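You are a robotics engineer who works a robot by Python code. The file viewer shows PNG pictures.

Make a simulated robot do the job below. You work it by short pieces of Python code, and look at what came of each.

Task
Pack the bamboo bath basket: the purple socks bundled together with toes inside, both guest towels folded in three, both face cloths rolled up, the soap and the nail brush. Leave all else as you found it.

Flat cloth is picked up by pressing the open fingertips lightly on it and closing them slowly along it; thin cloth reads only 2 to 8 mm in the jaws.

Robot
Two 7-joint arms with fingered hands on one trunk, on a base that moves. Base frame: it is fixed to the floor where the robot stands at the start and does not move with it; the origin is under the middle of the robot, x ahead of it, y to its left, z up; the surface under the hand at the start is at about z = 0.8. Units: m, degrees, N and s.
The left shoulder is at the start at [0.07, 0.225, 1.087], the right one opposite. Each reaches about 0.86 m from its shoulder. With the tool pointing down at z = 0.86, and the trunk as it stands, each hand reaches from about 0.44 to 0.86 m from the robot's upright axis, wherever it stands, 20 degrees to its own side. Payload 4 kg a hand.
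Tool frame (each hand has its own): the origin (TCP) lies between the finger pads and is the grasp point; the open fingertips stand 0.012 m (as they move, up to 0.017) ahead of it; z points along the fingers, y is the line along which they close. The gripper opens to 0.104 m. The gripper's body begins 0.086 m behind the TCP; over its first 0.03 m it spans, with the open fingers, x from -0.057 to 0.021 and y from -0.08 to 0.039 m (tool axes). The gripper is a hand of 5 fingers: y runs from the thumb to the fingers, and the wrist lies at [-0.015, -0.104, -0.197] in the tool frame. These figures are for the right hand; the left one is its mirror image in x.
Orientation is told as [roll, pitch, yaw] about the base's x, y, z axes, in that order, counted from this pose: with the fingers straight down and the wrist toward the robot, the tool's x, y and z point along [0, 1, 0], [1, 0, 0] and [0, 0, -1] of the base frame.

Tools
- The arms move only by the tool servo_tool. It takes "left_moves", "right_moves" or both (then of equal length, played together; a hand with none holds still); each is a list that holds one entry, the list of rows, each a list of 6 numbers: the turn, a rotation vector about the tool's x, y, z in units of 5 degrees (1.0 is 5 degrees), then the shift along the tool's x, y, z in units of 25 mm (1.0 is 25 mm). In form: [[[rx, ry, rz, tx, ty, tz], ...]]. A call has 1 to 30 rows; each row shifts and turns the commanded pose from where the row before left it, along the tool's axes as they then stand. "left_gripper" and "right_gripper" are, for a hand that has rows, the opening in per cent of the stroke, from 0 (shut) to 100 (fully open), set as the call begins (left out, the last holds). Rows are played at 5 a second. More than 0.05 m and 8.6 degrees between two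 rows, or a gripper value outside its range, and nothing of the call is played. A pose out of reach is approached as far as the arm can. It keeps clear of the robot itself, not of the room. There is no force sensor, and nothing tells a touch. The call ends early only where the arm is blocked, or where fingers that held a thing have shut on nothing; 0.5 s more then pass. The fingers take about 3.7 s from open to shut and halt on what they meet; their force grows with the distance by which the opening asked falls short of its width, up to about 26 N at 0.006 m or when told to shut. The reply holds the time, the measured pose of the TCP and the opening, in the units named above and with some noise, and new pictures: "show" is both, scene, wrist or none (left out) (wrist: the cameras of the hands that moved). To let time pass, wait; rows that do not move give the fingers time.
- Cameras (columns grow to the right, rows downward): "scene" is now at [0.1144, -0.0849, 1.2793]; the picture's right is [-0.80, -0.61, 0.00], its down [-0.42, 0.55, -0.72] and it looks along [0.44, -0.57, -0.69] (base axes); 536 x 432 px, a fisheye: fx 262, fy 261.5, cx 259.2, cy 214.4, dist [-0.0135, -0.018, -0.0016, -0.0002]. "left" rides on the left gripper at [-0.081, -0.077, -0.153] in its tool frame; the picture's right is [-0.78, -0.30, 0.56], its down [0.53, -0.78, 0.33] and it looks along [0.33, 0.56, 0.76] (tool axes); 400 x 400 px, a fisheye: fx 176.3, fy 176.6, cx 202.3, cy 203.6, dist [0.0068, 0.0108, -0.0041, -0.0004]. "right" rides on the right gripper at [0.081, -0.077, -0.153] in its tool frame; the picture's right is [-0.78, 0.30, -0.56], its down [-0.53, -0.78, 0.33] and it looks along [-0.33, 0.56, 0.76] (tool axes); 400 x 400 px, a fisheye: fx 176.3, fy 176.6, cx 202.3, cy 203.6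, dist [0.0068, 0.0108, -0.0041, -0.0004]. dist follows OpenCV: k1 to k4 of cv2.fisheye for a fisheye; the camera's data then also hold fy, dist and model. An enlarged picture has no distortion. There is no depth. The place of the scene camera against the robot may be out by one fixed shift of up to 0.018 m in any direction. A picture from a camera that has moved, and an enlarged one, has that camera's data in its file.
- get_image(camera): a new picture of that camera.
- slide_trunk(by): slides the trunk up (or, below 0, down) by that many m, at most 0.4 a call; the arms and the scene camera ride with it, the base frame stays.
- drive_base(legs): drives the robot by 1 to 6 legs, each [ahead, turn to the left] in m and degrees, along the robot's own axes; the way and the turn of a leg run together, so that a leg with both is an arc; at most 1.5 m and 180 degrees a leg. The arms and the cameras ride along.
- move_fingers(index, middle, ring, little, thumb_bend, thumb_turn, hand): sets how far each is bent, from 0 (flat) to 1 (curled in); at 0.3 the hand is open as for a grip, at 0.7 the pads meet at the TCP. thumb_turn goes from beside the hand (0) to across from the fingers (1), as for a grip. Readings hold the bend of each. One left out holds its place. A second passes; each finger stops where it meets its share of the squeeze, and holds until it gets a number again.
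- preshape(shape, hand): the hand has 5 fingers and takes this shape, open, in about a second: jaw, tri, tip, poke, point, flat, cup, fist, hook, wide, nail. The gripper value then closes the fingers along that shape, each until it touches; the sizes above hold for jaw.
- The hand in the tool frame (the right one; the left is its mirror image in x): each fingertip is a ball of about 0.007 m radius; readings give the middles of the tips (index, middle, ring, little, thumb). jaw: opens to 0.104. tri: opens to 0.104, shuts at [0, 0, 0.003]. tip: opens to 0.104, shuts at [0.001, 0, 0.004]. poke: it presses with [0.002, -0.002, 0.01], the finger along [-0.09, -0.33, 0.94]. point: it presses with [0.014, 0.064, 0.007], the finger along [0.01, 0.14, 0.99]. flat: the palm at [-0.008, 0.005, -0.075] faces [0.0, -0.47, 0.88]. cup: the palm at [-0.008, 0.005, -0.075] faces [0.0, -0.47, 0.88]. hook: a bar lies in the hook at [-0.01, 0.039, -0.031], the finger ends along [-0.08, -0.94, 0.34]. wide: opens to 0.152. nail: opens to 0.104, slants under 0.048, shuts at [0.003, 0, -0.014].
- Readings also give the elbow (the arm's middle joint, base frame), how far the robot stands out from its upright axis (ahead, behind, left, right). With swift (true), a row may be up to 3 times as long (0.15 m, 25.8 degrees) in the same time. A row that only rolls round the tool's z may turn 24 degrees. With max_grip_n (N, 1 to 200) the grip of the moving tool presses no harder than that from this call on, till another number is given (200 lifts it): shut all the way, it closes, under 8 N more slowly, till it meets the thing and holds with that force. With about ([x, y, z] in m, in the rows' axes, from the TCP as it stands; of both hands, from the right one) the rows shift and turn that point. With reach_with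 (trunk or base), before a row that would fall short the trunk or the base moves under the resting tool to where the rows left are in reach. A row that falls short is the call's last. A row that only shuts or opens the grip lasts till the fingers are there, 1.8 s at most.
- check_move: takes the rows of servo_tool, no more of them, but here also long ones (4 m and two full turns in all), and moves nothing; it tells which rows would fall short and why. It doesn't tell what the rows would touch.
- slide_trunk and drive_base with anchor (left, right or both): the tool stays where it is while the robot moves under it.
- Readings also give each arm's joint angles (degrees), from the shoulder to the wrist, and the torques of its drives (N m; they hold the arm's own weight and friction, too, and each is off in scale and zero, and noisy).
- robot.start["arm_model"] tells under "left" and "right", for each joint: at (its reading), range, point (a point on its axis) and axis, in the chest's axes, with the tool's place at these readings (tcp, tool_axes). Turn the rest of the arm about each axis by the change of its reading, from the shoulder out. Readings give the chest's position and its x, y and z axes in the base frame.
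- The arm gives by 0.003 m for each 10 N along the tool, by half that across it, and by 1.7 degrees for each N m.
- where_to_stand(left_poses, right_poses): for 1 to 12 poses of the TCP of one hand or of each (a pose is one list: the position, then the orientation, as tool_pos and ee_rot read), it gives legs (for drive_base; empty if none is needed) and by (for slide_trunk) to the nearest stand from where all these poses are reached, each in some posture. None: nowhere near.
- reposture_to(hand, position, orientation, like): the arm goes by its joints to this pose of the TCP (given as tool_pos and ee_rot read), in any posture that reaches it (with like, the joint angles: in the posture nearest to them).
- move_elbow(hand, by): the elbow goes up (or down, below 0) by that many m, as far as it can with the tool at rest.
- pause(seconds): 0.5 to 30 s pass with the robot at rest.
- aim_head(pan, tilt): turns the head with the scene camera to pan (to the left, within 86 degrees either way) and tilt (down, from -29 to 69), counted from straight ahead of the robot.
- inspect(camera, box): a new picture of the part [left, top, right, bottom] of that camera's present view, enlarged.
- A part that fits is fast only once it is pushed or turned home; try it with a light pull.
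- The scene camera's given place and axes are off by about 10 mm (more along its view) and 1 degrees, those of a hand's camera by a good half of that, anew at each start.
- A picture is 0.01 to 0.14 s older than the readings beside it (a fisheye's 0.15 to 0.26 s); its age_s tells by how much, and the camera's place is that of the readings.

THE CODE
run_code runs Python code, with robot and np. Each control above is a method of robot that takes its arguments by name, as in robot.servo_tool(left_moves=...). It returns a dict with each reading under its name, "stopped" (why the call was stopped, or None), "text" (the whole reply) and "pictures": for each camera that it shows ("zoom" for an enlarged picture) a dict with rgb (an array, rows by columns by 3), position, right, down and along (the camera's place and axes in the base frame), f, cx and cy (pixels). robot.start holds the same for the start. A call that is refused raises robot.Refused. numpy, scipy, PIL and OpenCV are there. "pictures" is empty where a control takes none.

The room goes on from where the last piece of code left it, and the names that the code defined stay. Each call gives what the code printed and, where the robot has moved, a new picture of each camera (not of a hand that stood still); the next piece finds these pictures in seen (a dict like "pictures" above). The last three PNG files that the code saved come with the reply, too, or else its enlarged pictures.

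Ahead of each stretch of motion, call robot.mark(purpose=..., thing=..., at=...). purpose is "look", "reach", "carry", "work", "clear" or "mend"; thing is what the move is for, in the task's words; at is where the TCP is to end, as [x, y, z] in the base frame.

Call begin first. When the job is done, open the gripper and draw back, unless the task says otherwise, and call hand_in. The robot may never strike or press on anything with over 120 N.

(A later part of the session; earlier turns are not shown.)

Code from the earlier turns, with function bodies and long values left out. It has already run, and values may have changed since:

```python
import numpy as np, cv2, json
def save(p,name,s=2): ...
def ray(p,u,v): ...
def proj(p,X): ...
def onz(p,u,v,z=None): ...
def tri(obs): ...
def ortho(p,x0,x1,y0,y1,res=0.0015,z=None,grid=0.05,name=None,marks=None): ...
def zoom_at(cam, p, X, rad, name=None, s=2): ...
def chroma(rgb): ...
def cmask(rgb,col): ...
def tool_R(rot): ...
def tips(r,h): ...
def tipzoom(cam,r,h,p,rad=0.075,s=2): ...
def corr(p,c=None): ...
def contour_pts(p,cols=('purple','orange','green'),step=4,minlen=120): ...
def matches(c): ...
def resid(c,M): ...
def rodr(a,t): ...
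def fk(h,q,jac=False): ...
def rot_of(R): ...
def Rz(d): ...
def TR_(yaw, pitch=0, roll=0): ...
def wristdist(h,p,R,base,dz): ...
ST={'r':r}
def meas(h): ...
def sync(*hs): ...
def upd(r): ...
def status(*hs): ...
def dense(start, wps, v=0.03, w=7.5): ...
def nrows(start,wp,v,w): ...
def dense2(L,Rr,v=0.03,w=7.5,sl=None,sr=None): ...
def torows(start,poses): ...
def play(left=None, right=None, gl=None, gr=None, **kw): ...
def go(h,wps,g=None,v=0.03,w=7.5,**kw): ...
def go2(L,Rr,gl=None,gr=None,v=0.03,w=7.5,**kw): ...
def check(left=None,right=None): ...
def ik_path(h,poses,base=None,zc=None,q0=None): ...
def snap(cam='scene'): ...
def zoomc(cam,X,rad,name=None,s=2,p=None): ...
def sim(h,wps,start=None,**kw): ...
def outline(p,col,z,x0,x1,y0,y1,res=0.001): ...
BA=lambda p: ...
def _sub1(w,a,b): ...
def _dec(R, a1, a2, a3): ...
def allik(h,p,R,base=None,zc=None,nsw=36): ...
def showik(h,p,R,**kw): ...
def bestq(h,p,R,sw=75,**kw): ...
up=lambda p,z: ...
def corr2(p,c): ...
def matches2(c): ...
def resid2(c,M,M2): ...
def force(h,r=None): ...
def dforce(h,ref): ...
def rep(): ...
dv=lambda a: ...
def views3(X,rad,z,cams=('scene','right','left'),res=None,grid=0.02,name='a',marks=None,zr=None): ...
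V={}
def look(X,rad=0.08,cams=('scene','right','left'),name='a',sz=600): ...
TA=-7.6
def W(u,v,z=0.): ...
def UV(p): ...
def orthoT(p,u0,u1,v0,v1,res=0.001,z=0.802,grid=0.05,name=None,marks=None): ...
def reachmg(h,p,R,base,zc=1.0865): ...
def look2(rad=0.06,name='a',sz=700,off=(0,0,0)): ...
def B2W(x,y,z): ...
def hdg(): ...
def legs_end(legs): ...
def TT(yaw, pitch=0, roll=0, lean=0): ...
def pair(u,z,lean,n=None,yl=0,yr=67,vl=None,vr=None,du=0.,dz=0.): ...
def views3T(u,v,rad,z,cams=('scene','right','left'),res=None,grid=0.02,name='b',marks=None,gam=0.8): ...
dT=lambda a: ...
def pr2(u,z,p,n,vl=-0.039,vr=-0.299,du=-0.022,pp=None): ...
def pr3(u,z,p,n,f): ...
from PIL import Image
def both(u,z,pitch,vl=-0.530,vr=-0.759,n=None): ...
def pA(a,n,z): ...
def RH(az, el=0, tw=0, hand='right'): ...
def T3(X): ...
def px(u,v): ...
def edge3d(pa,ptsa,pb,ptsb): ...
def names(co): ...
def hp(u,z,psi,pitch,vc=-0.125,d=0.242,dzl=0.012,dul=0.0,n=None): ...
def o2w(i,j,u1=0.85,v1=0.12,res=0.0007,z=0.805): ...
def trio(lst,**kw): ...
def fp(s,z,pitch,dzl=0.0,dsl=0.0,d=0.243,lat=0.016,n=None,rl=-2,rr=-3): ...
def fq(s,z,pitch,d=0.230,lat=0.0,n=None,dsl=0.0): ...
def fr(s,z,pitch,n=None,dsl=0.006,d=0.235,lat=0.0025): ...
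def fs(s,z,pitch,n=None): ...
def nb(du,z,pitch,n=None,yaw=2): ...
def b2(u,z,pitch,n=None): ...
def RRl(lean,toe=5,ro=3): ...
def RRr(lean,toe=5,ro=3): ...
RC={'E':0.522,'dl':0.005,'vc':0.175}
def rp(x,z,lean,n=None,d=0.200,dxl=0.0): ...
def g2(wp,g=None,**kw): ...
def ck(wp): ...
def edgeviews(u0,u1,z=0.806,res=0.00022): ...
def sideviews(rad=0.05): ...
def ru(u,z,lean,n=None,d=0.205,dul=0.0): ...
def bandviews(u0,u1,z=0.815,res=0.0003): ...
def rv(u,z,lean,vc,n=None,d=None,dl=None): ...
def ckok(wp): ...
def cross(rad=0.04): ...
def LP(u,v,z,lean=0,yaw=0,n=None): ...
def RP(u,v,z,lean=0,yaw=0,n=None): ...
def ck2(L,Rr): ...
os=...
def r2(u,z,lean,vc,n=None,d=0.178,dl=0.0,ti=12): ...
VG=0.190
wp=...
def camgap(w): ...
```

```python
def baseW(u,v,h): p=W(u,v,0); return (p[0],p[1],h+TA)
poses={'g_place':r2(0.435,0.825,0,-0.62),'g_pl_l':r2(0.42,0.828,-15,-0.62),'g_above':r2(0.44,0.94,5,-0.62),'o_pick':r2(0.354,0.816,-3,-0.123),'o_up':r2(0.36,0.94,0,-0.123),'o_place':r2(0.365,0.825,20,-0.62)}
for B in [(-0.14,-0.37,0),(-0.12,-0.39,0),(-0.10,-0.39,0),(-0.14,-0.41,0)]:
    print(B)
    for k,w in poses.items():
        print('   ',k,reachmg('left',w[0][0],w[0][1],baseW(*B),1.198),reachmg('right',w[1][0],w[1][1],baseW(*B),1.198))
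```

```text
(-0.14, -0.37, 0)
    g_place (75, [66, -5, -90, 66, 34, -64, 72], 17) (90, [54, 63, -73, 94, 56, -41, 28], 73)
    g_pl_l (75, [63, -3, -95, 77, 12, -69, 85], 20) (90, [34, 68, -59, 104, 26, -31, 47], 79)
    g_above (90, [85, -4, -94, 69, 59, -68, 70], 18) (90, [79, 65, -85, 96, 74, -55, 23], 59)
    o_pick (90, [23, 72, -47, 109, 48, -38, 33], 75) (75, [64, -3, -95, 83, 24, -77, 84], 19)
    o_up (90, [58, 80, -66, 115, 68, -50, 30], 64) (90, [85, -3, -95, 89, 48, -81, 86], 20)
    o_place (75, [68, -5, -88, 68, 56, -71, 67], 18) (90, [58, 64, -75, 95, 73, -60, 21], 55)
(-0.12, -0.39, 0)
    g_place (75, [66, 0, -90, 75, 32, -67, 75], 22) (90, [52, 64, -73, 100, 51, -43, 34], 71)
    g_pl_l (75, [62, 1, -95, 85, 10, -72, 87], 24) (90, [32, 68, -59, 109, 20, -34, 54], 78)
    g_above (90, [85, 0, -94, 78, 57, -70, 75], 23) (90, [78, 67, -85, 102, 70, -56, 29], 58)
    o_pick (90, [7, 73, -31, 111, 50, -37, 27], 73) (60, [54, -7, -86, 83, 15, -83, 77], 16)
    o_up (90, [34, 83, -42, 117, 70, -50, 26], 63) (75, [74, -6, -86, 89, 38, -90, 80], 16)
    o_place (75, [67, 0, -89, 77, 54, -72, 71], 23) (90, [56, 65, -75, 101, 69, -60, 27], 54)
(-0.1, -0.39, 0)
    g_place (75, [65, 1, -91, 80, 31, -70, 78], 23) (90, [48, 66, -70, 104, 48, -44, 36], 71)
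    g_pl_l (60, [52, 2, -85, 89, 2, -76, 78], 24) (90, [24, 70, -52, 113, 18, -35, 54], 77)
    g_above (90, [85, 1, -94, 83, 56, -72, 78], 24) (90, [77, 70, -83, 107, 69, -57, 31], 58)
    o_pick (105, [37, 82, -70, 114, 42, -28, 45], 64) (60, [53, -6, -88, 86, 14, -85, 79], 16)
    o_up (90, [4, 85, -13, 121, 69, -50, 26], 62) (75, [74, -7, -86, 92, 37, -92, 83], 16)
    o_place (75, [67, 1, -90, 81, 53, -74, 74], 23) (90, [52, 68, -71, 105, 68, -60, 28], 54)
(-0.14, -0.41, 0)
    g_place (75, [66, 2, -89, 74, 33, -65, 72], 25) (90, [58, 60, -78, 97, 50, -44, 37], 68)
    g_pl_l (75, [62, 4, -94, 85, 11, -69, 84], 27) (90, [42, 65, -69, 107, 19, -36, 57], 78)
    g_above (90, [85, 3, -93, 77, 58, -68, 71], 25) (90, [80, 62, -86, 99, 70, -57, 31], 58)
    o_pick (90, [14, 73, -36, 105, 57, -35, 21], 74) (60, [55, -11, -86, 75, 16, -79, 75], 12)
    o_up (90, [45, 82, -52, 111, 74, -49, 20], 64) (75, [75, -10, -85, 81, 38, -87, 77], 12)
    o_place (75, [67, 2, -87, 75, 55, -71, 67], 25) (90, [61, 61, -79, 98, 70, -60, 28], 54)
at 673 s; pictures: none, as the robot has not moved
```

```python
wp=[r2(0.368,0.835,3,VG,2,dl=0.004),r2(0.385,0.95,0,VG,5)]
if ckok(wp):
    robot.mark(purpose='carry',thing='green face cloth roll',at=W(0.385,VG,0.95).tolist())
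    g2(wp)
    rep()
    cross(0.07)
    V['s']=zoomc('scene',W(0.385,VG,0.95),0.18,'s')
b=ST['r']['robot x, y, heading']; print(b, UV(b[:2]), b[2]-TA)
legs=[[0,-87.2],[0.546,0],[0,88.4]]; legs_end(legs)
```

```text
['every row is in reach']
left z 0.9505 err [-1.2 -0.9  0.5] F [-4.5  2.7  1.4] tipz [0.9406 0.9383 0.9403] w 0.0094 [-4.1, -0.2, -19.6]
right z 0.9503 err [-0.8 -1.2  0.3] F [-4.1 -0.6  0.5] tipz [0.9386 0.9396 0.9403] w 0.0172 [0.4, 0.2, 4.5]
[-0.1157, 0.1881, -8.8] [-0.1396  0.1711] -1.200000000000001
   uv [-0.1396  0.1711] rel -88.4
   uv [-0.1243 -0.3746] rel -88.4
   uv [-0.1243 -0.3746] rel -0.0
at 676 s; pictures: scene, right, left, x.png, s.png
```

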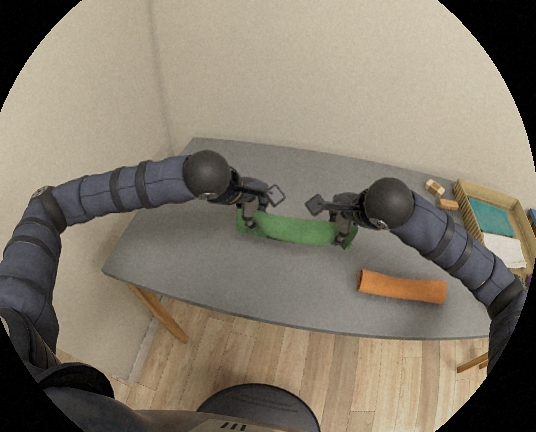

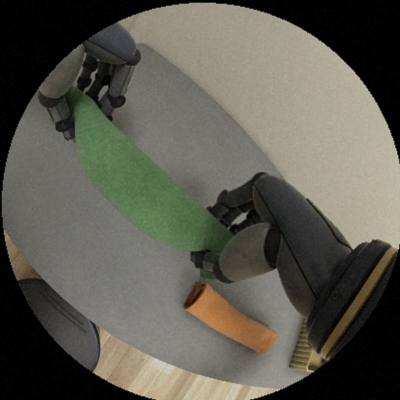

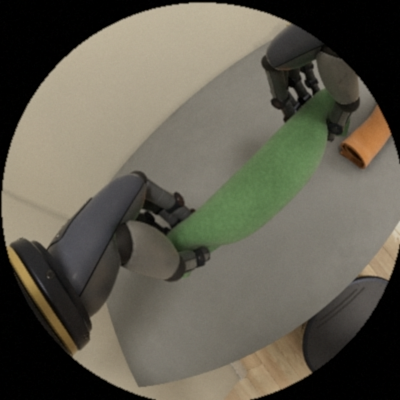

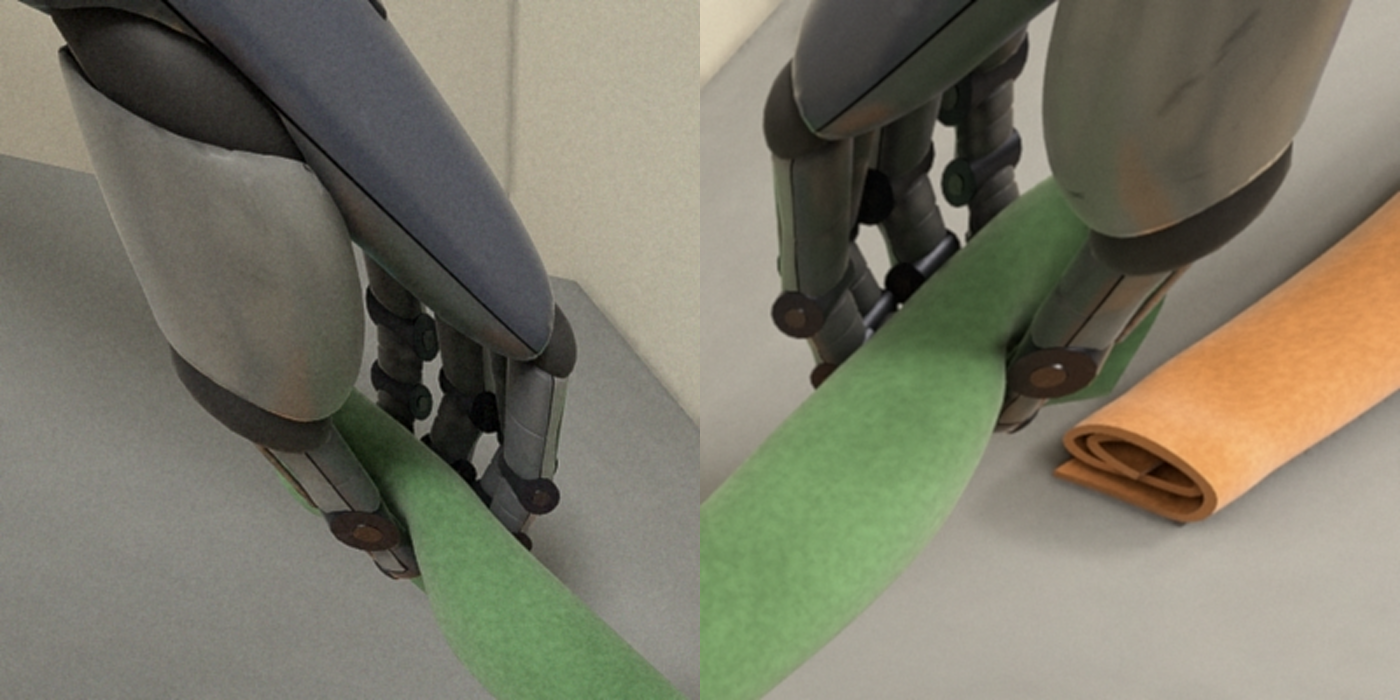

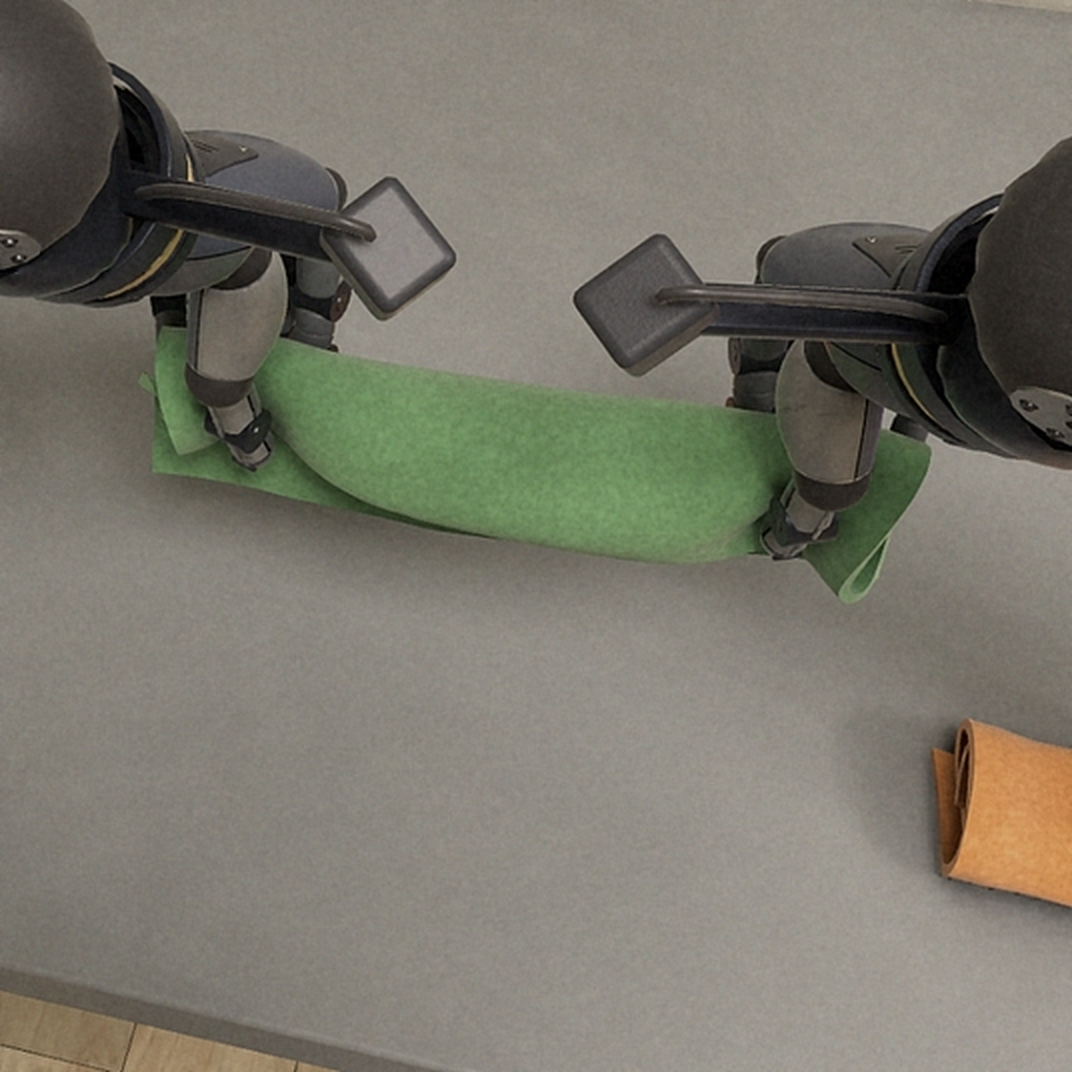

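```python
robot.mark(purpose='carry',thing='green face cloth roll',at=W(0.40,-0.345,0.95).tolist())
r=upd(robot.drive_base(legs=legs)); print(r.get('stopped'))
sync()
b=ST['r']['robot x, y, heading']; print(b, UV(b[:2]), b[2]-TA)
r=upd(robot.aim_head(pan=-8,tilt=48))
status()
p=snap('scene'); Image.fromarray(cv2.resize(p['rgb'],None,fx=2,fy=2,interpolation=cv2.INTER_CUBIC)).save('s.png')
orthoT(p,0.25,0.92,-0.95,-0.25,res=0.0007,z=0.81,name='o')
```

```text
None
[-0.1748, -0.3495, -7.2] [-0.127  -0.3695] 0.39999999999999947
left [ 0.3629 -0.3021  0.9499] rot [-4.1, -0.1, -18.2] err mm [ 0.  -0.2  0. ] deg 0.1 w 0.009 q [70.6, 46.3, -77.0, 118.1, 47.1, -73.0, 63.3] elb [0.183, 0.055, 1.122]
right [ 0.3447 -0.4796  0.9499] rot [-0.1, 0.2, 6.0] err mm [ 0.  -0.5 -0.1] deg 0.0 w 0.0125 q [64.5, 32.4, -69.7, 113.6, 40.2, -85.2, 59.6] elb [0.112, -0.779, 1.081]
t 687.5 base [-0.1748, -0.3495, -7.2] chest z 1.1986
at 687 s; pictures: scene, right, left, s.png, o.png
```

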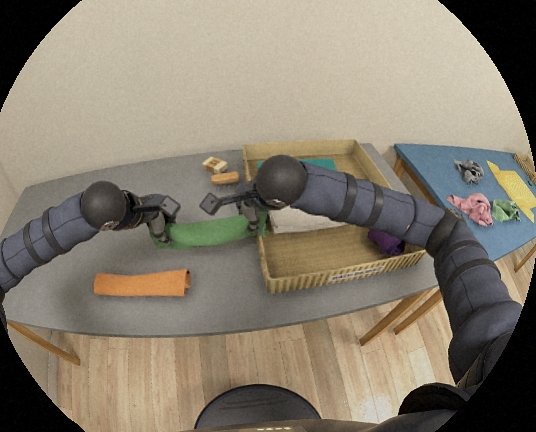

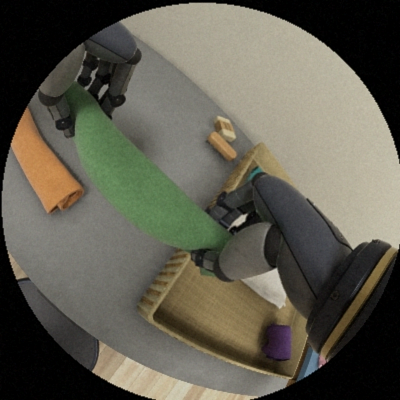

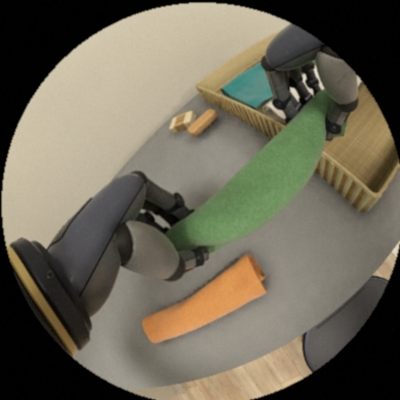

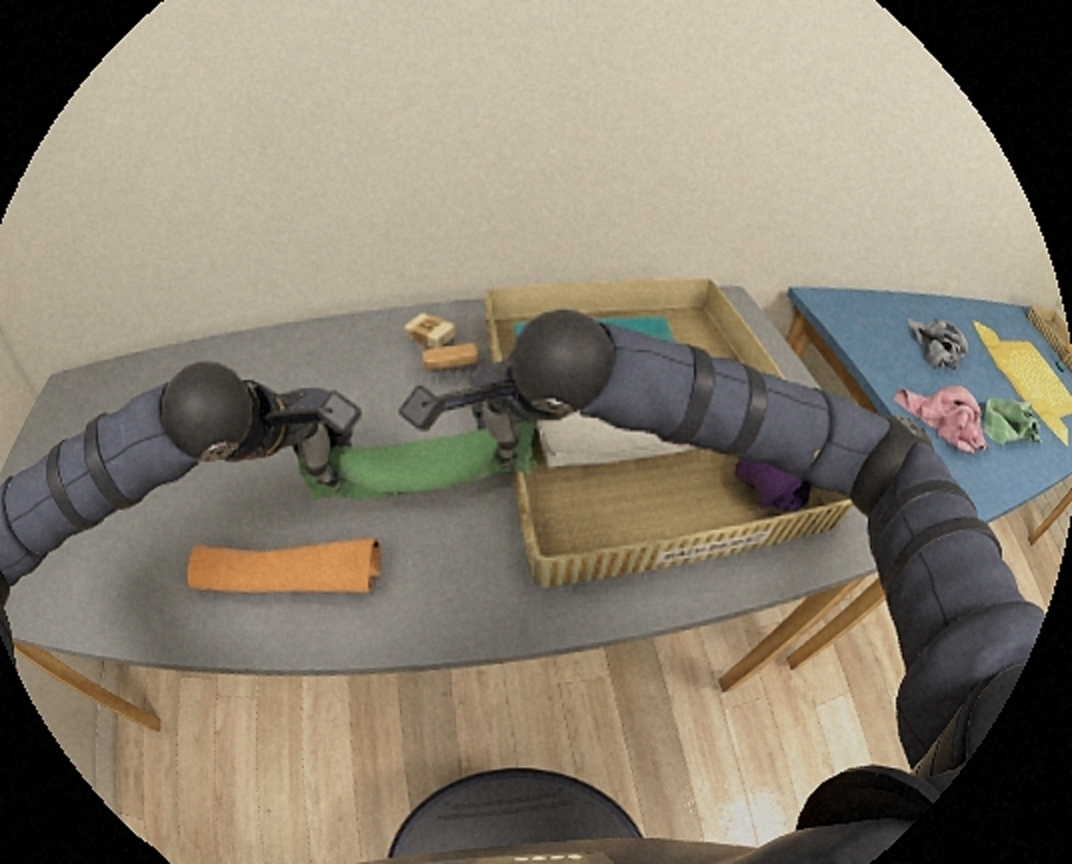

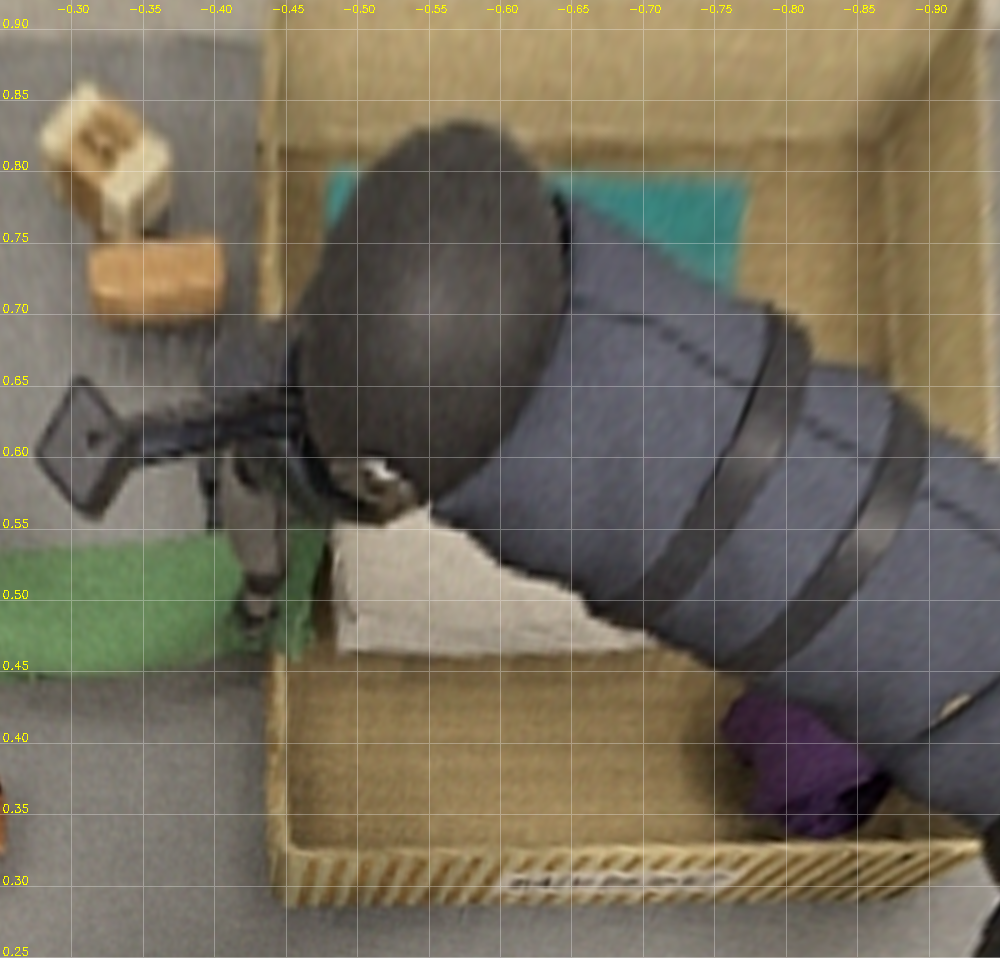

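```python
VB=-0.62
wp=[r2(0.415,0.945,0,-0.56),r2(0.42,0.925,0,VB)]
if ckok(wp):
    robot.mark(purpose='carry',thing='green face cloth roll',at=W(0.42,VB,0.925).tolist())
    g2(wp,v=0.035)
    status()
    pl=snap('left'); pr=snap('right')
    orthoT(pl,0.27,0.52,-0.70,-0.42,res=0.0004,z=0.808,grid=0.02,name='ol')
    orthoT(pr,0.27,0.52,-0.92,-0.58,res=0.0004,z=0.808,grid=0.02,name='or')
    a=Image.open('ol.png'); b=Image.open('or.png'); im=Image.new('RGB',(a.width+b.width+10,a.height)); im.paste(a,(0,0)); im.paste(b,(a.width+10,0)); im.save('floor.png')
    orthoT(pl,0.27,0.52,-0.70,-0.42,res=0.0004,z=0.872,grid=0.02,name='ol')
    orthoT(pr,0.27,0.52,-0.92,-0.58,res=0.0004,z=0.872,grid=0.02,name='or')
    a=Image.open('ol.png'); b=Image.open('or.png'); im=Image.new('RGB',(a.width+b.width+10,a.height)); im.paste(a,(0,0)); im.paste(b,(a.width+10,0)); im.save('rim.png')
    os.remove('ol.png'); os.remove('or.png')
    V['s']=zoomc('scene',W(0.40,-0.66,0.83),0.26,'s')
```

```text
['every row is in reach']
left [ 0.3461 -0.5816  0.9251] rot [-3.8, -0.2, -19.8] err mm [0.  0.3 0.1] deg 0.3 w 0.009 q [74.2, -2.0, -85.2, 82.0, 39.3, -77.8, 74.4] elb [0.238, -0.211, 1.11]
right [ 0.3224 -0.7589  0.9246] rot [-0.1, 0.1, 4.5] err mm [-0.1 -0.6 -0.4] deg 0.2 w 0.0125 q [55.0, 71.9, -62.1, 108.3, 62.1, -54.2, 27.9] elb [-0.066, -0.905, 1.138]
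t 689.8 base [-0.1748, -0.3495, -7.2] chest z 1.1982
at 690 s; pictures: scene, right, left, floor.png, rim.png, s.png
```

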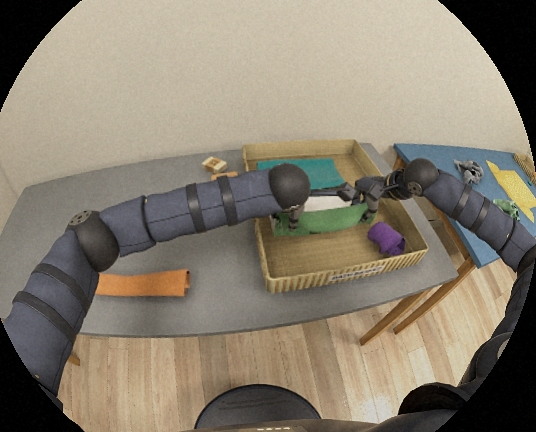

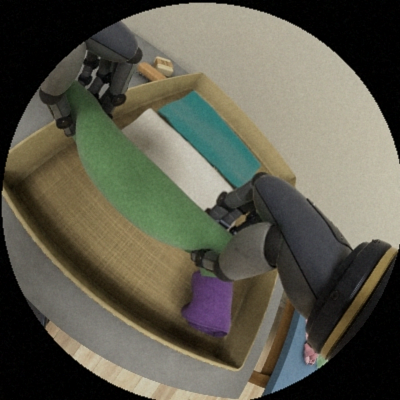

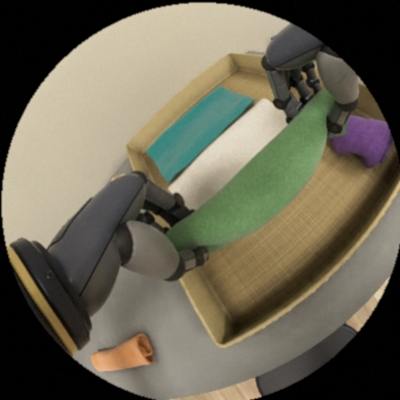

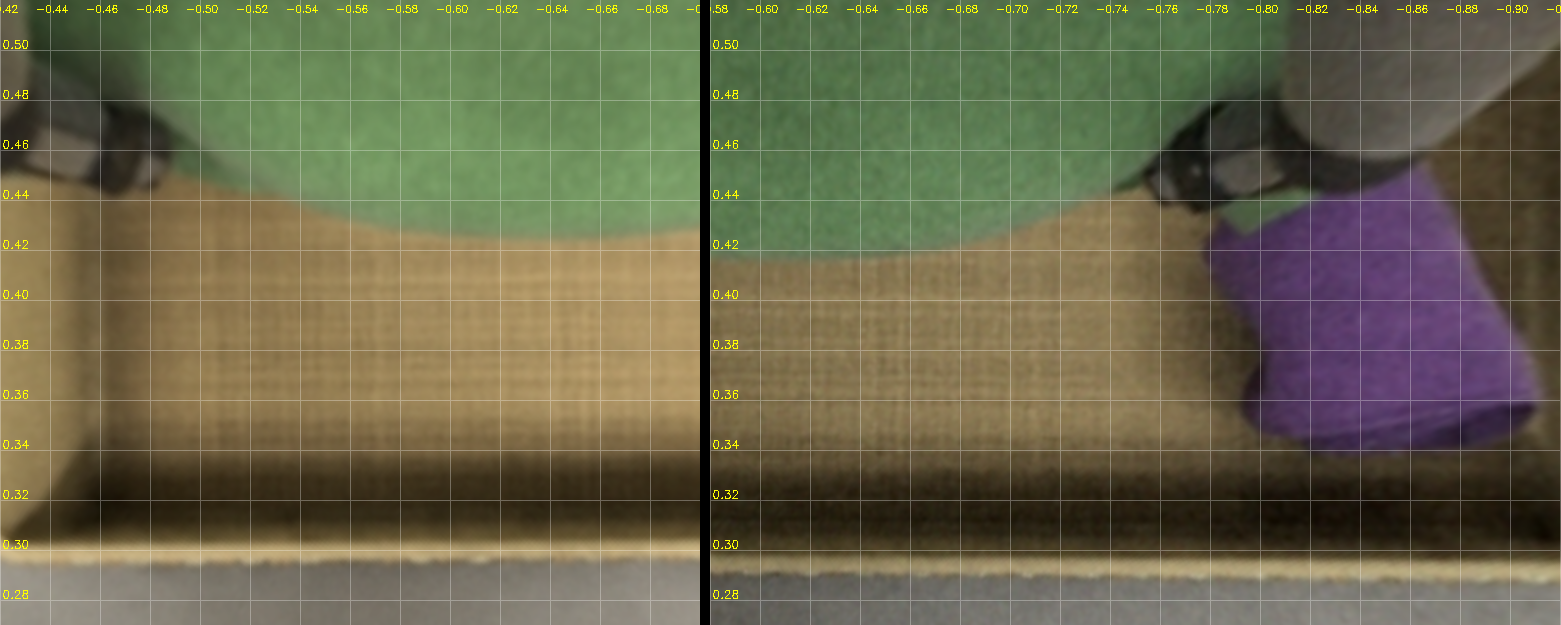

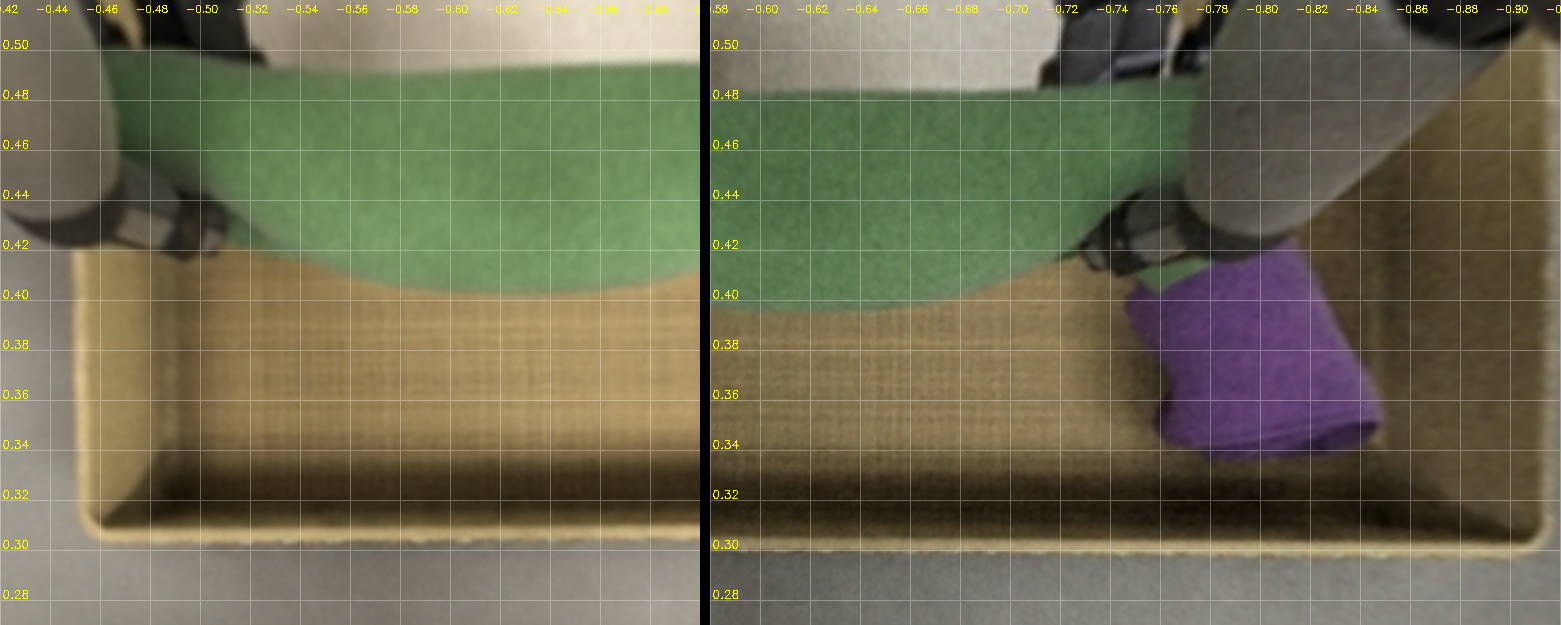

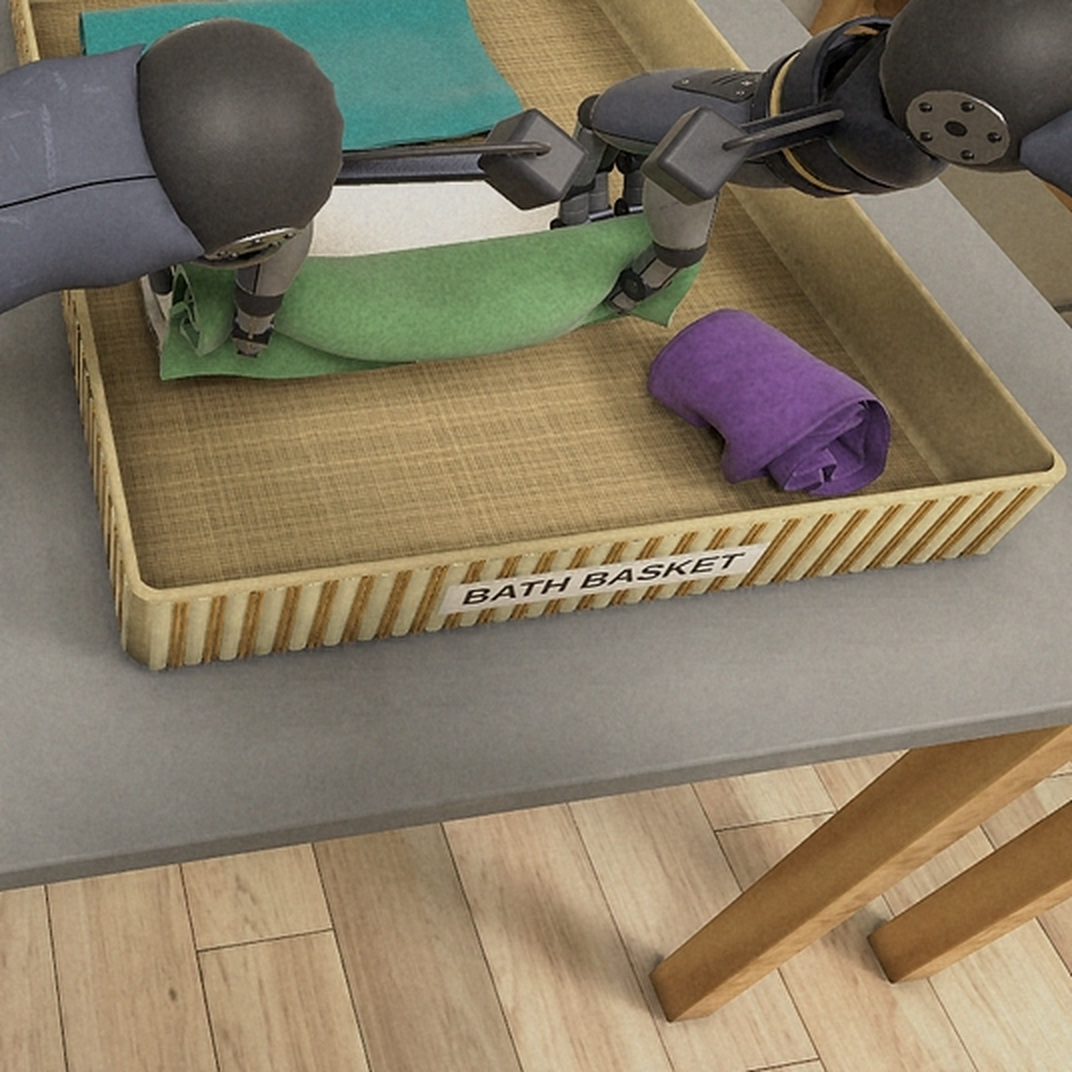

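```python
VB=-0.614
wp=[r2(0.412,0.885,0,VB,2),r2(0.412,0.856,0,VB,2),r2(0.428,0.836,-4,VB,3),r2(0.442,0.8265,-16,VB,3)]
if ckok(wp):
    robot.mark(purpose='carry',thing='green face cloth roll',at=W(0.442,VB,0.8265).tolist())
    g2(wp[:2]); ref={h:force(h)[1] for h in ('left','right')}
    g2(wp[2:])
    rep()
    for h in ('left','right'): print(h,[np.round(T3(t),4).tolist() for t in tips(ST['r'],h)])
    cross(0.07); look2(0.10,'a')
    V['s']=zoomc('scene',W(0.42,-0.61,0.83),0.2,'s')
```

```text
['every row is in reach']
left z 0.8267 err [-0.6 -0.9  0.2] F [-1.5  2.5  2.9] tipz [0.8184 0.818  0.8124] w 0.009 [-0.5, -15.8, -20.2]
right z 0.8274 err [-1.1 -0.4  0.9] F [ 3.7  0.3 -1.5] tipz [0.8198 0.8207 0.8138] w 0.0125 [-3.3, -15.6, 4.9]
left [[0.4499, -0.5337, 0.8254], [0.4545, -0.5181, 0.825], [0.4513, -0.5001, 0.8282], [0.4522, -0.4856, 0.8385], [0.4261, -0.5223, 0.8194]]
right [[0.4529, -0.6958, 0.8268], [0.4569, -0.7122, 0.8277], [0.4542, -0.7281, 0.8296], [0.4543, -0.7432, 0.8437], [0.4265, -0.7072, 0.8208]]
at 693 s; pictures: scene, right, left, x.png, a.png, s.png
```

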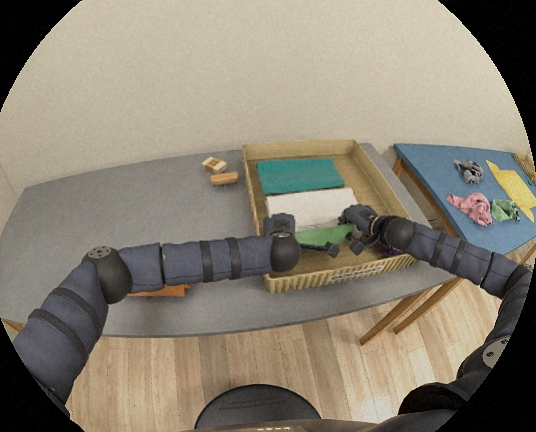

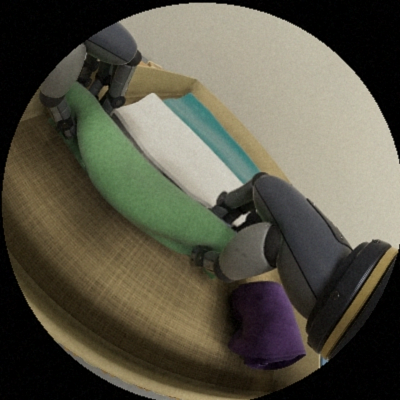

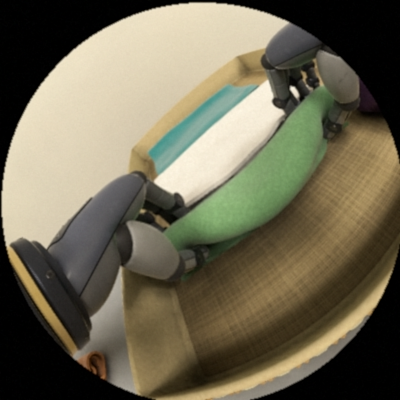

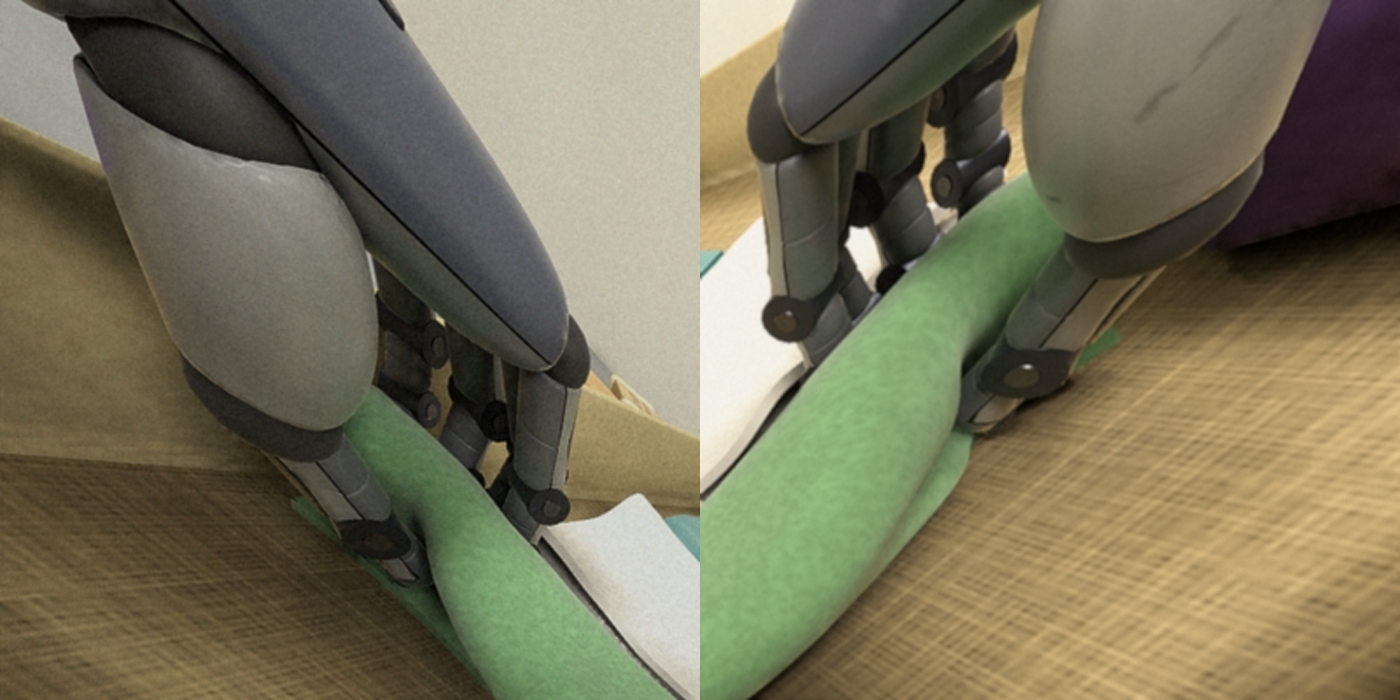

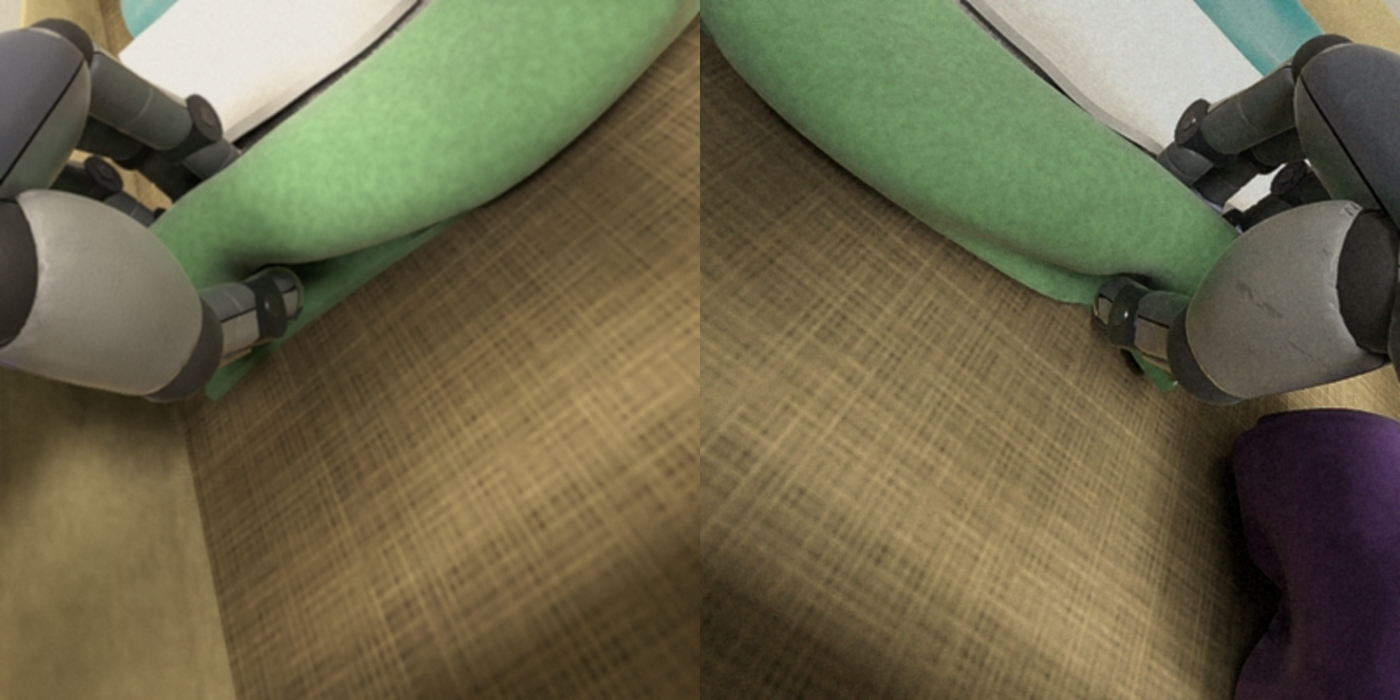

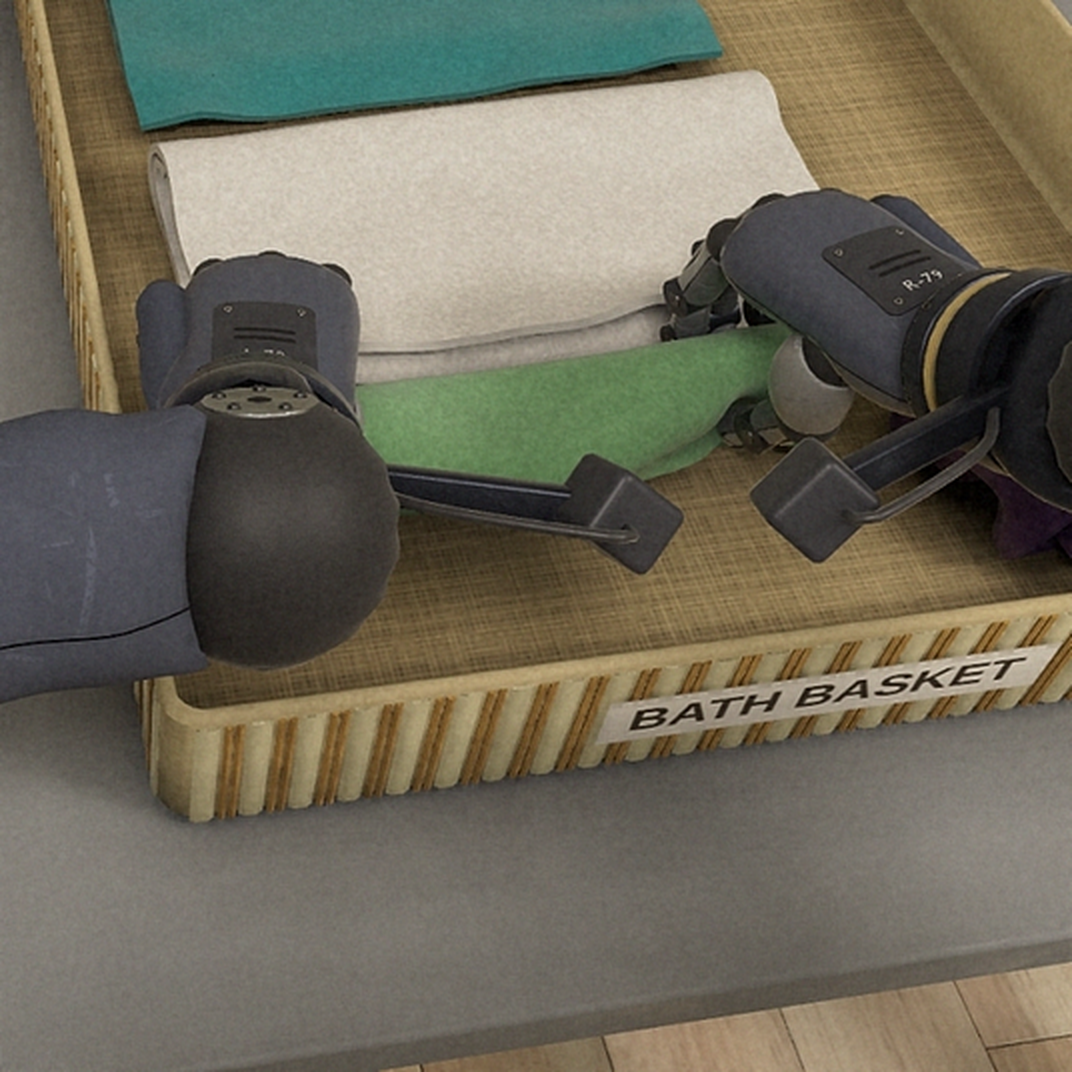

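```python
wp=[r2(0.434,0.8265,-14,VB,1),r2(0.412,0.8265,-6,VB,7),r2(0.412,0.8265,-6,VB,1)]
if ckok(wp):
    robot.mark(purpose='clear',thing='green face cloth roll',at=W(0.412,VB,0.8265).tolist())
    g2(wp,g=0.064)
    rep()
    for h in ('left','right'): print(h,[np.round(T3(t),4).tolist() for t in tips(ST['r'],h)])
    cross(0.07); look2(0.10,'a')
```

```text
['every row is in reach']
left z 0.8258 err [-0.2 -0.8 -0.7] F [-0.2  1.   0.9] tipz [0.8192 0.8175 0.8118] w 0.0636 [-2.6, -5.8, -19.7]
right z 0.8264 err [ 0.2 -0.8 -0.1] F [ 2.8 -0.5 -1.8] tipz [0.8191 0.8191 0.8122] w 0.0636 [-1.2, -6.0, 4.4]
left [[0.4495, -0.541, 0.8262], [0.4527, -0.5231, 0.8245], [0.4557, -0.5073, 0.8282], [0.4604, -0.4914, 0.8396], [0.3733, -0.5183, 0.8188]]
right [[0.4492, -0.6899, 0.8261], [0.4525, -0.7066, 0.8261], [0.4563, -0.722, 0.8297], [0.4607, -0.7361, 0.844], [0.3743, -0.712, 0.8192]]
at 695 s; pictures: scene, right, left, x.png, a.png
```

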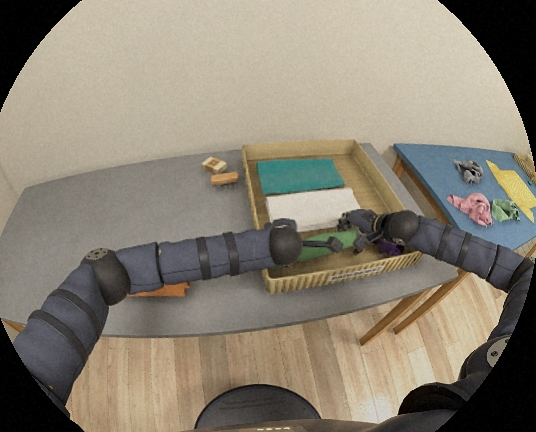

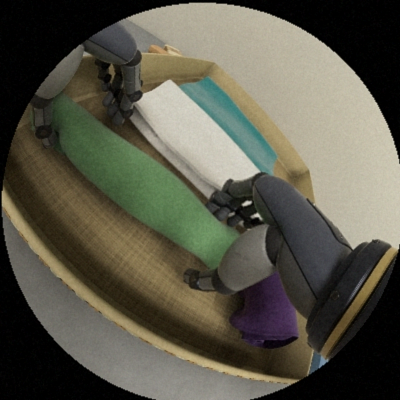

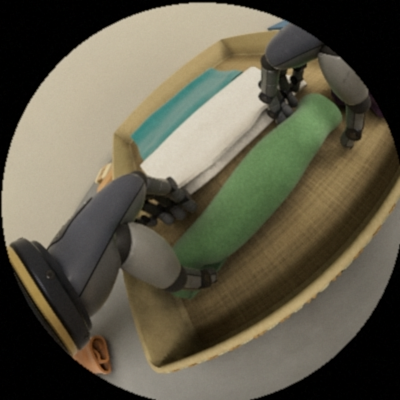

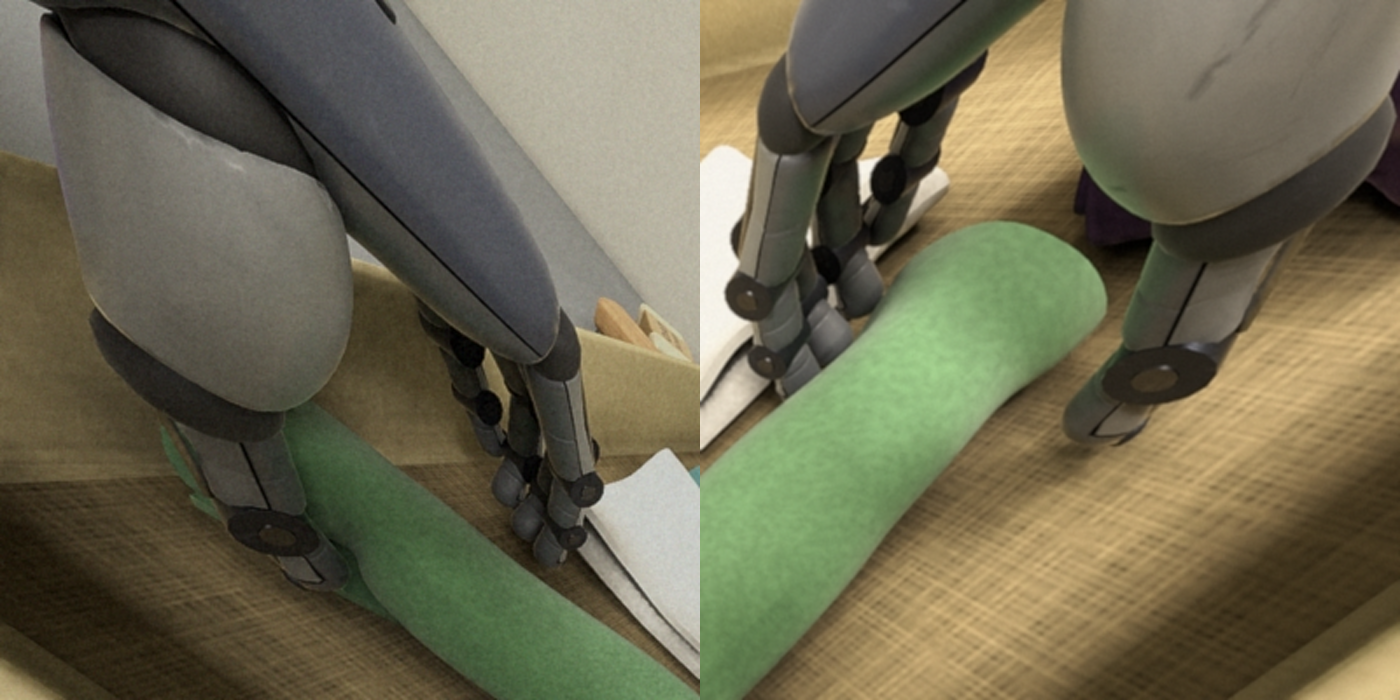

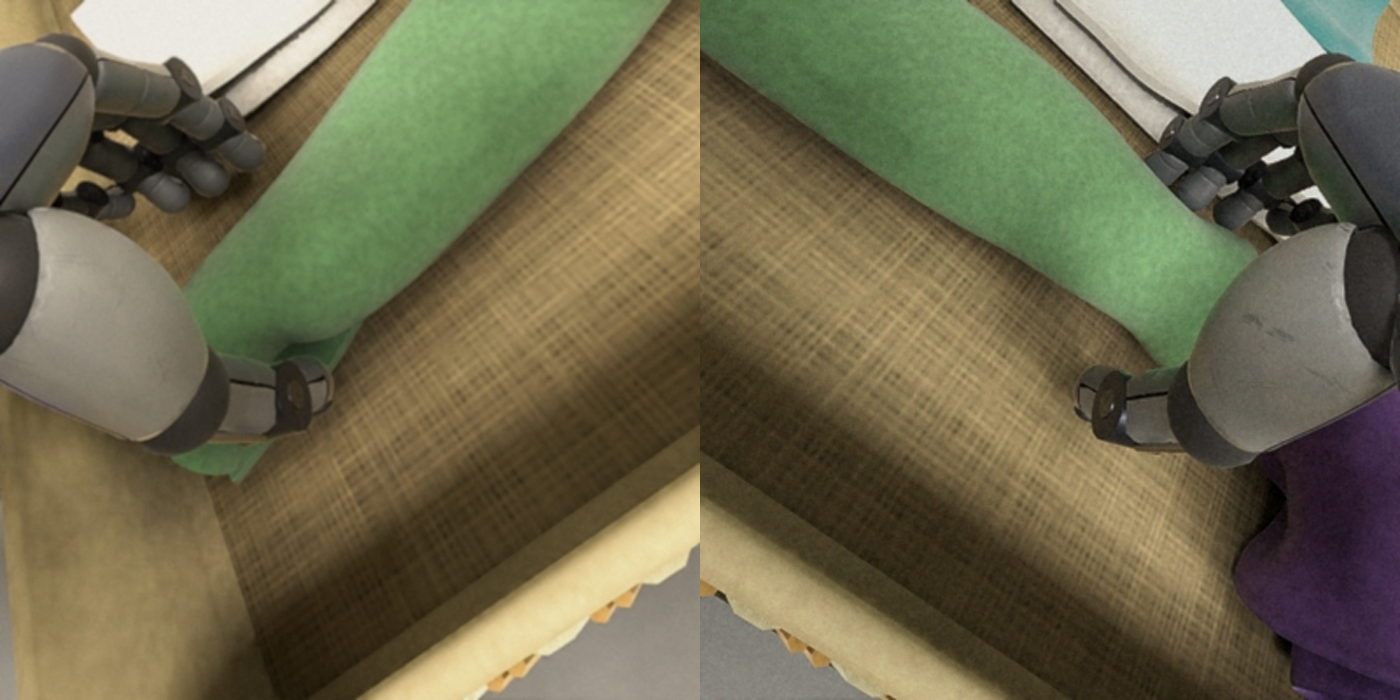

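```python
print([l for l in ST['r']['text'].split('\n') if 'bend' in l])
robot.mark(purpose='mend',thing='green face cloth roll: straighten it',at=meas('left')[0].tolist())
r=upd(robot.move_fingers(hand='left',thumb_bend=0.68))
print([l for l in ST['r']['text'].split('\n') if 'bend' in l])
for h in ('left',): print(h,[np.round(T3(t),4).tolist() for t in tips(ST['r'],h)])
cross(0.07); look2(0.10,'a')
```

```text
['left_bend: [0.46, 0.45, 0.46, 0.45, 0.45, 0.99]', 'right_bend: [0.45, 0.45, 0.46, 0.45, 0.46, 0.99]']
['left_bend: [0.46, 0.45, 0.46, 0.45, 0.69, 1.0]', 'right_bend: [0.45, 0.45, 0.46, 0.45, 0.46, 0.99]']
left [[0.4496, -0.5411, 0.8262], [0.4528, -0.5232, 0.8245], [0.4558, -0.5073, 0.8282], [0.4605, -0.4915, 0.8396], [0.3991, -0.5264, 0.8208]]
at 696 s; pictures: scene, left, x.png, a.png
```

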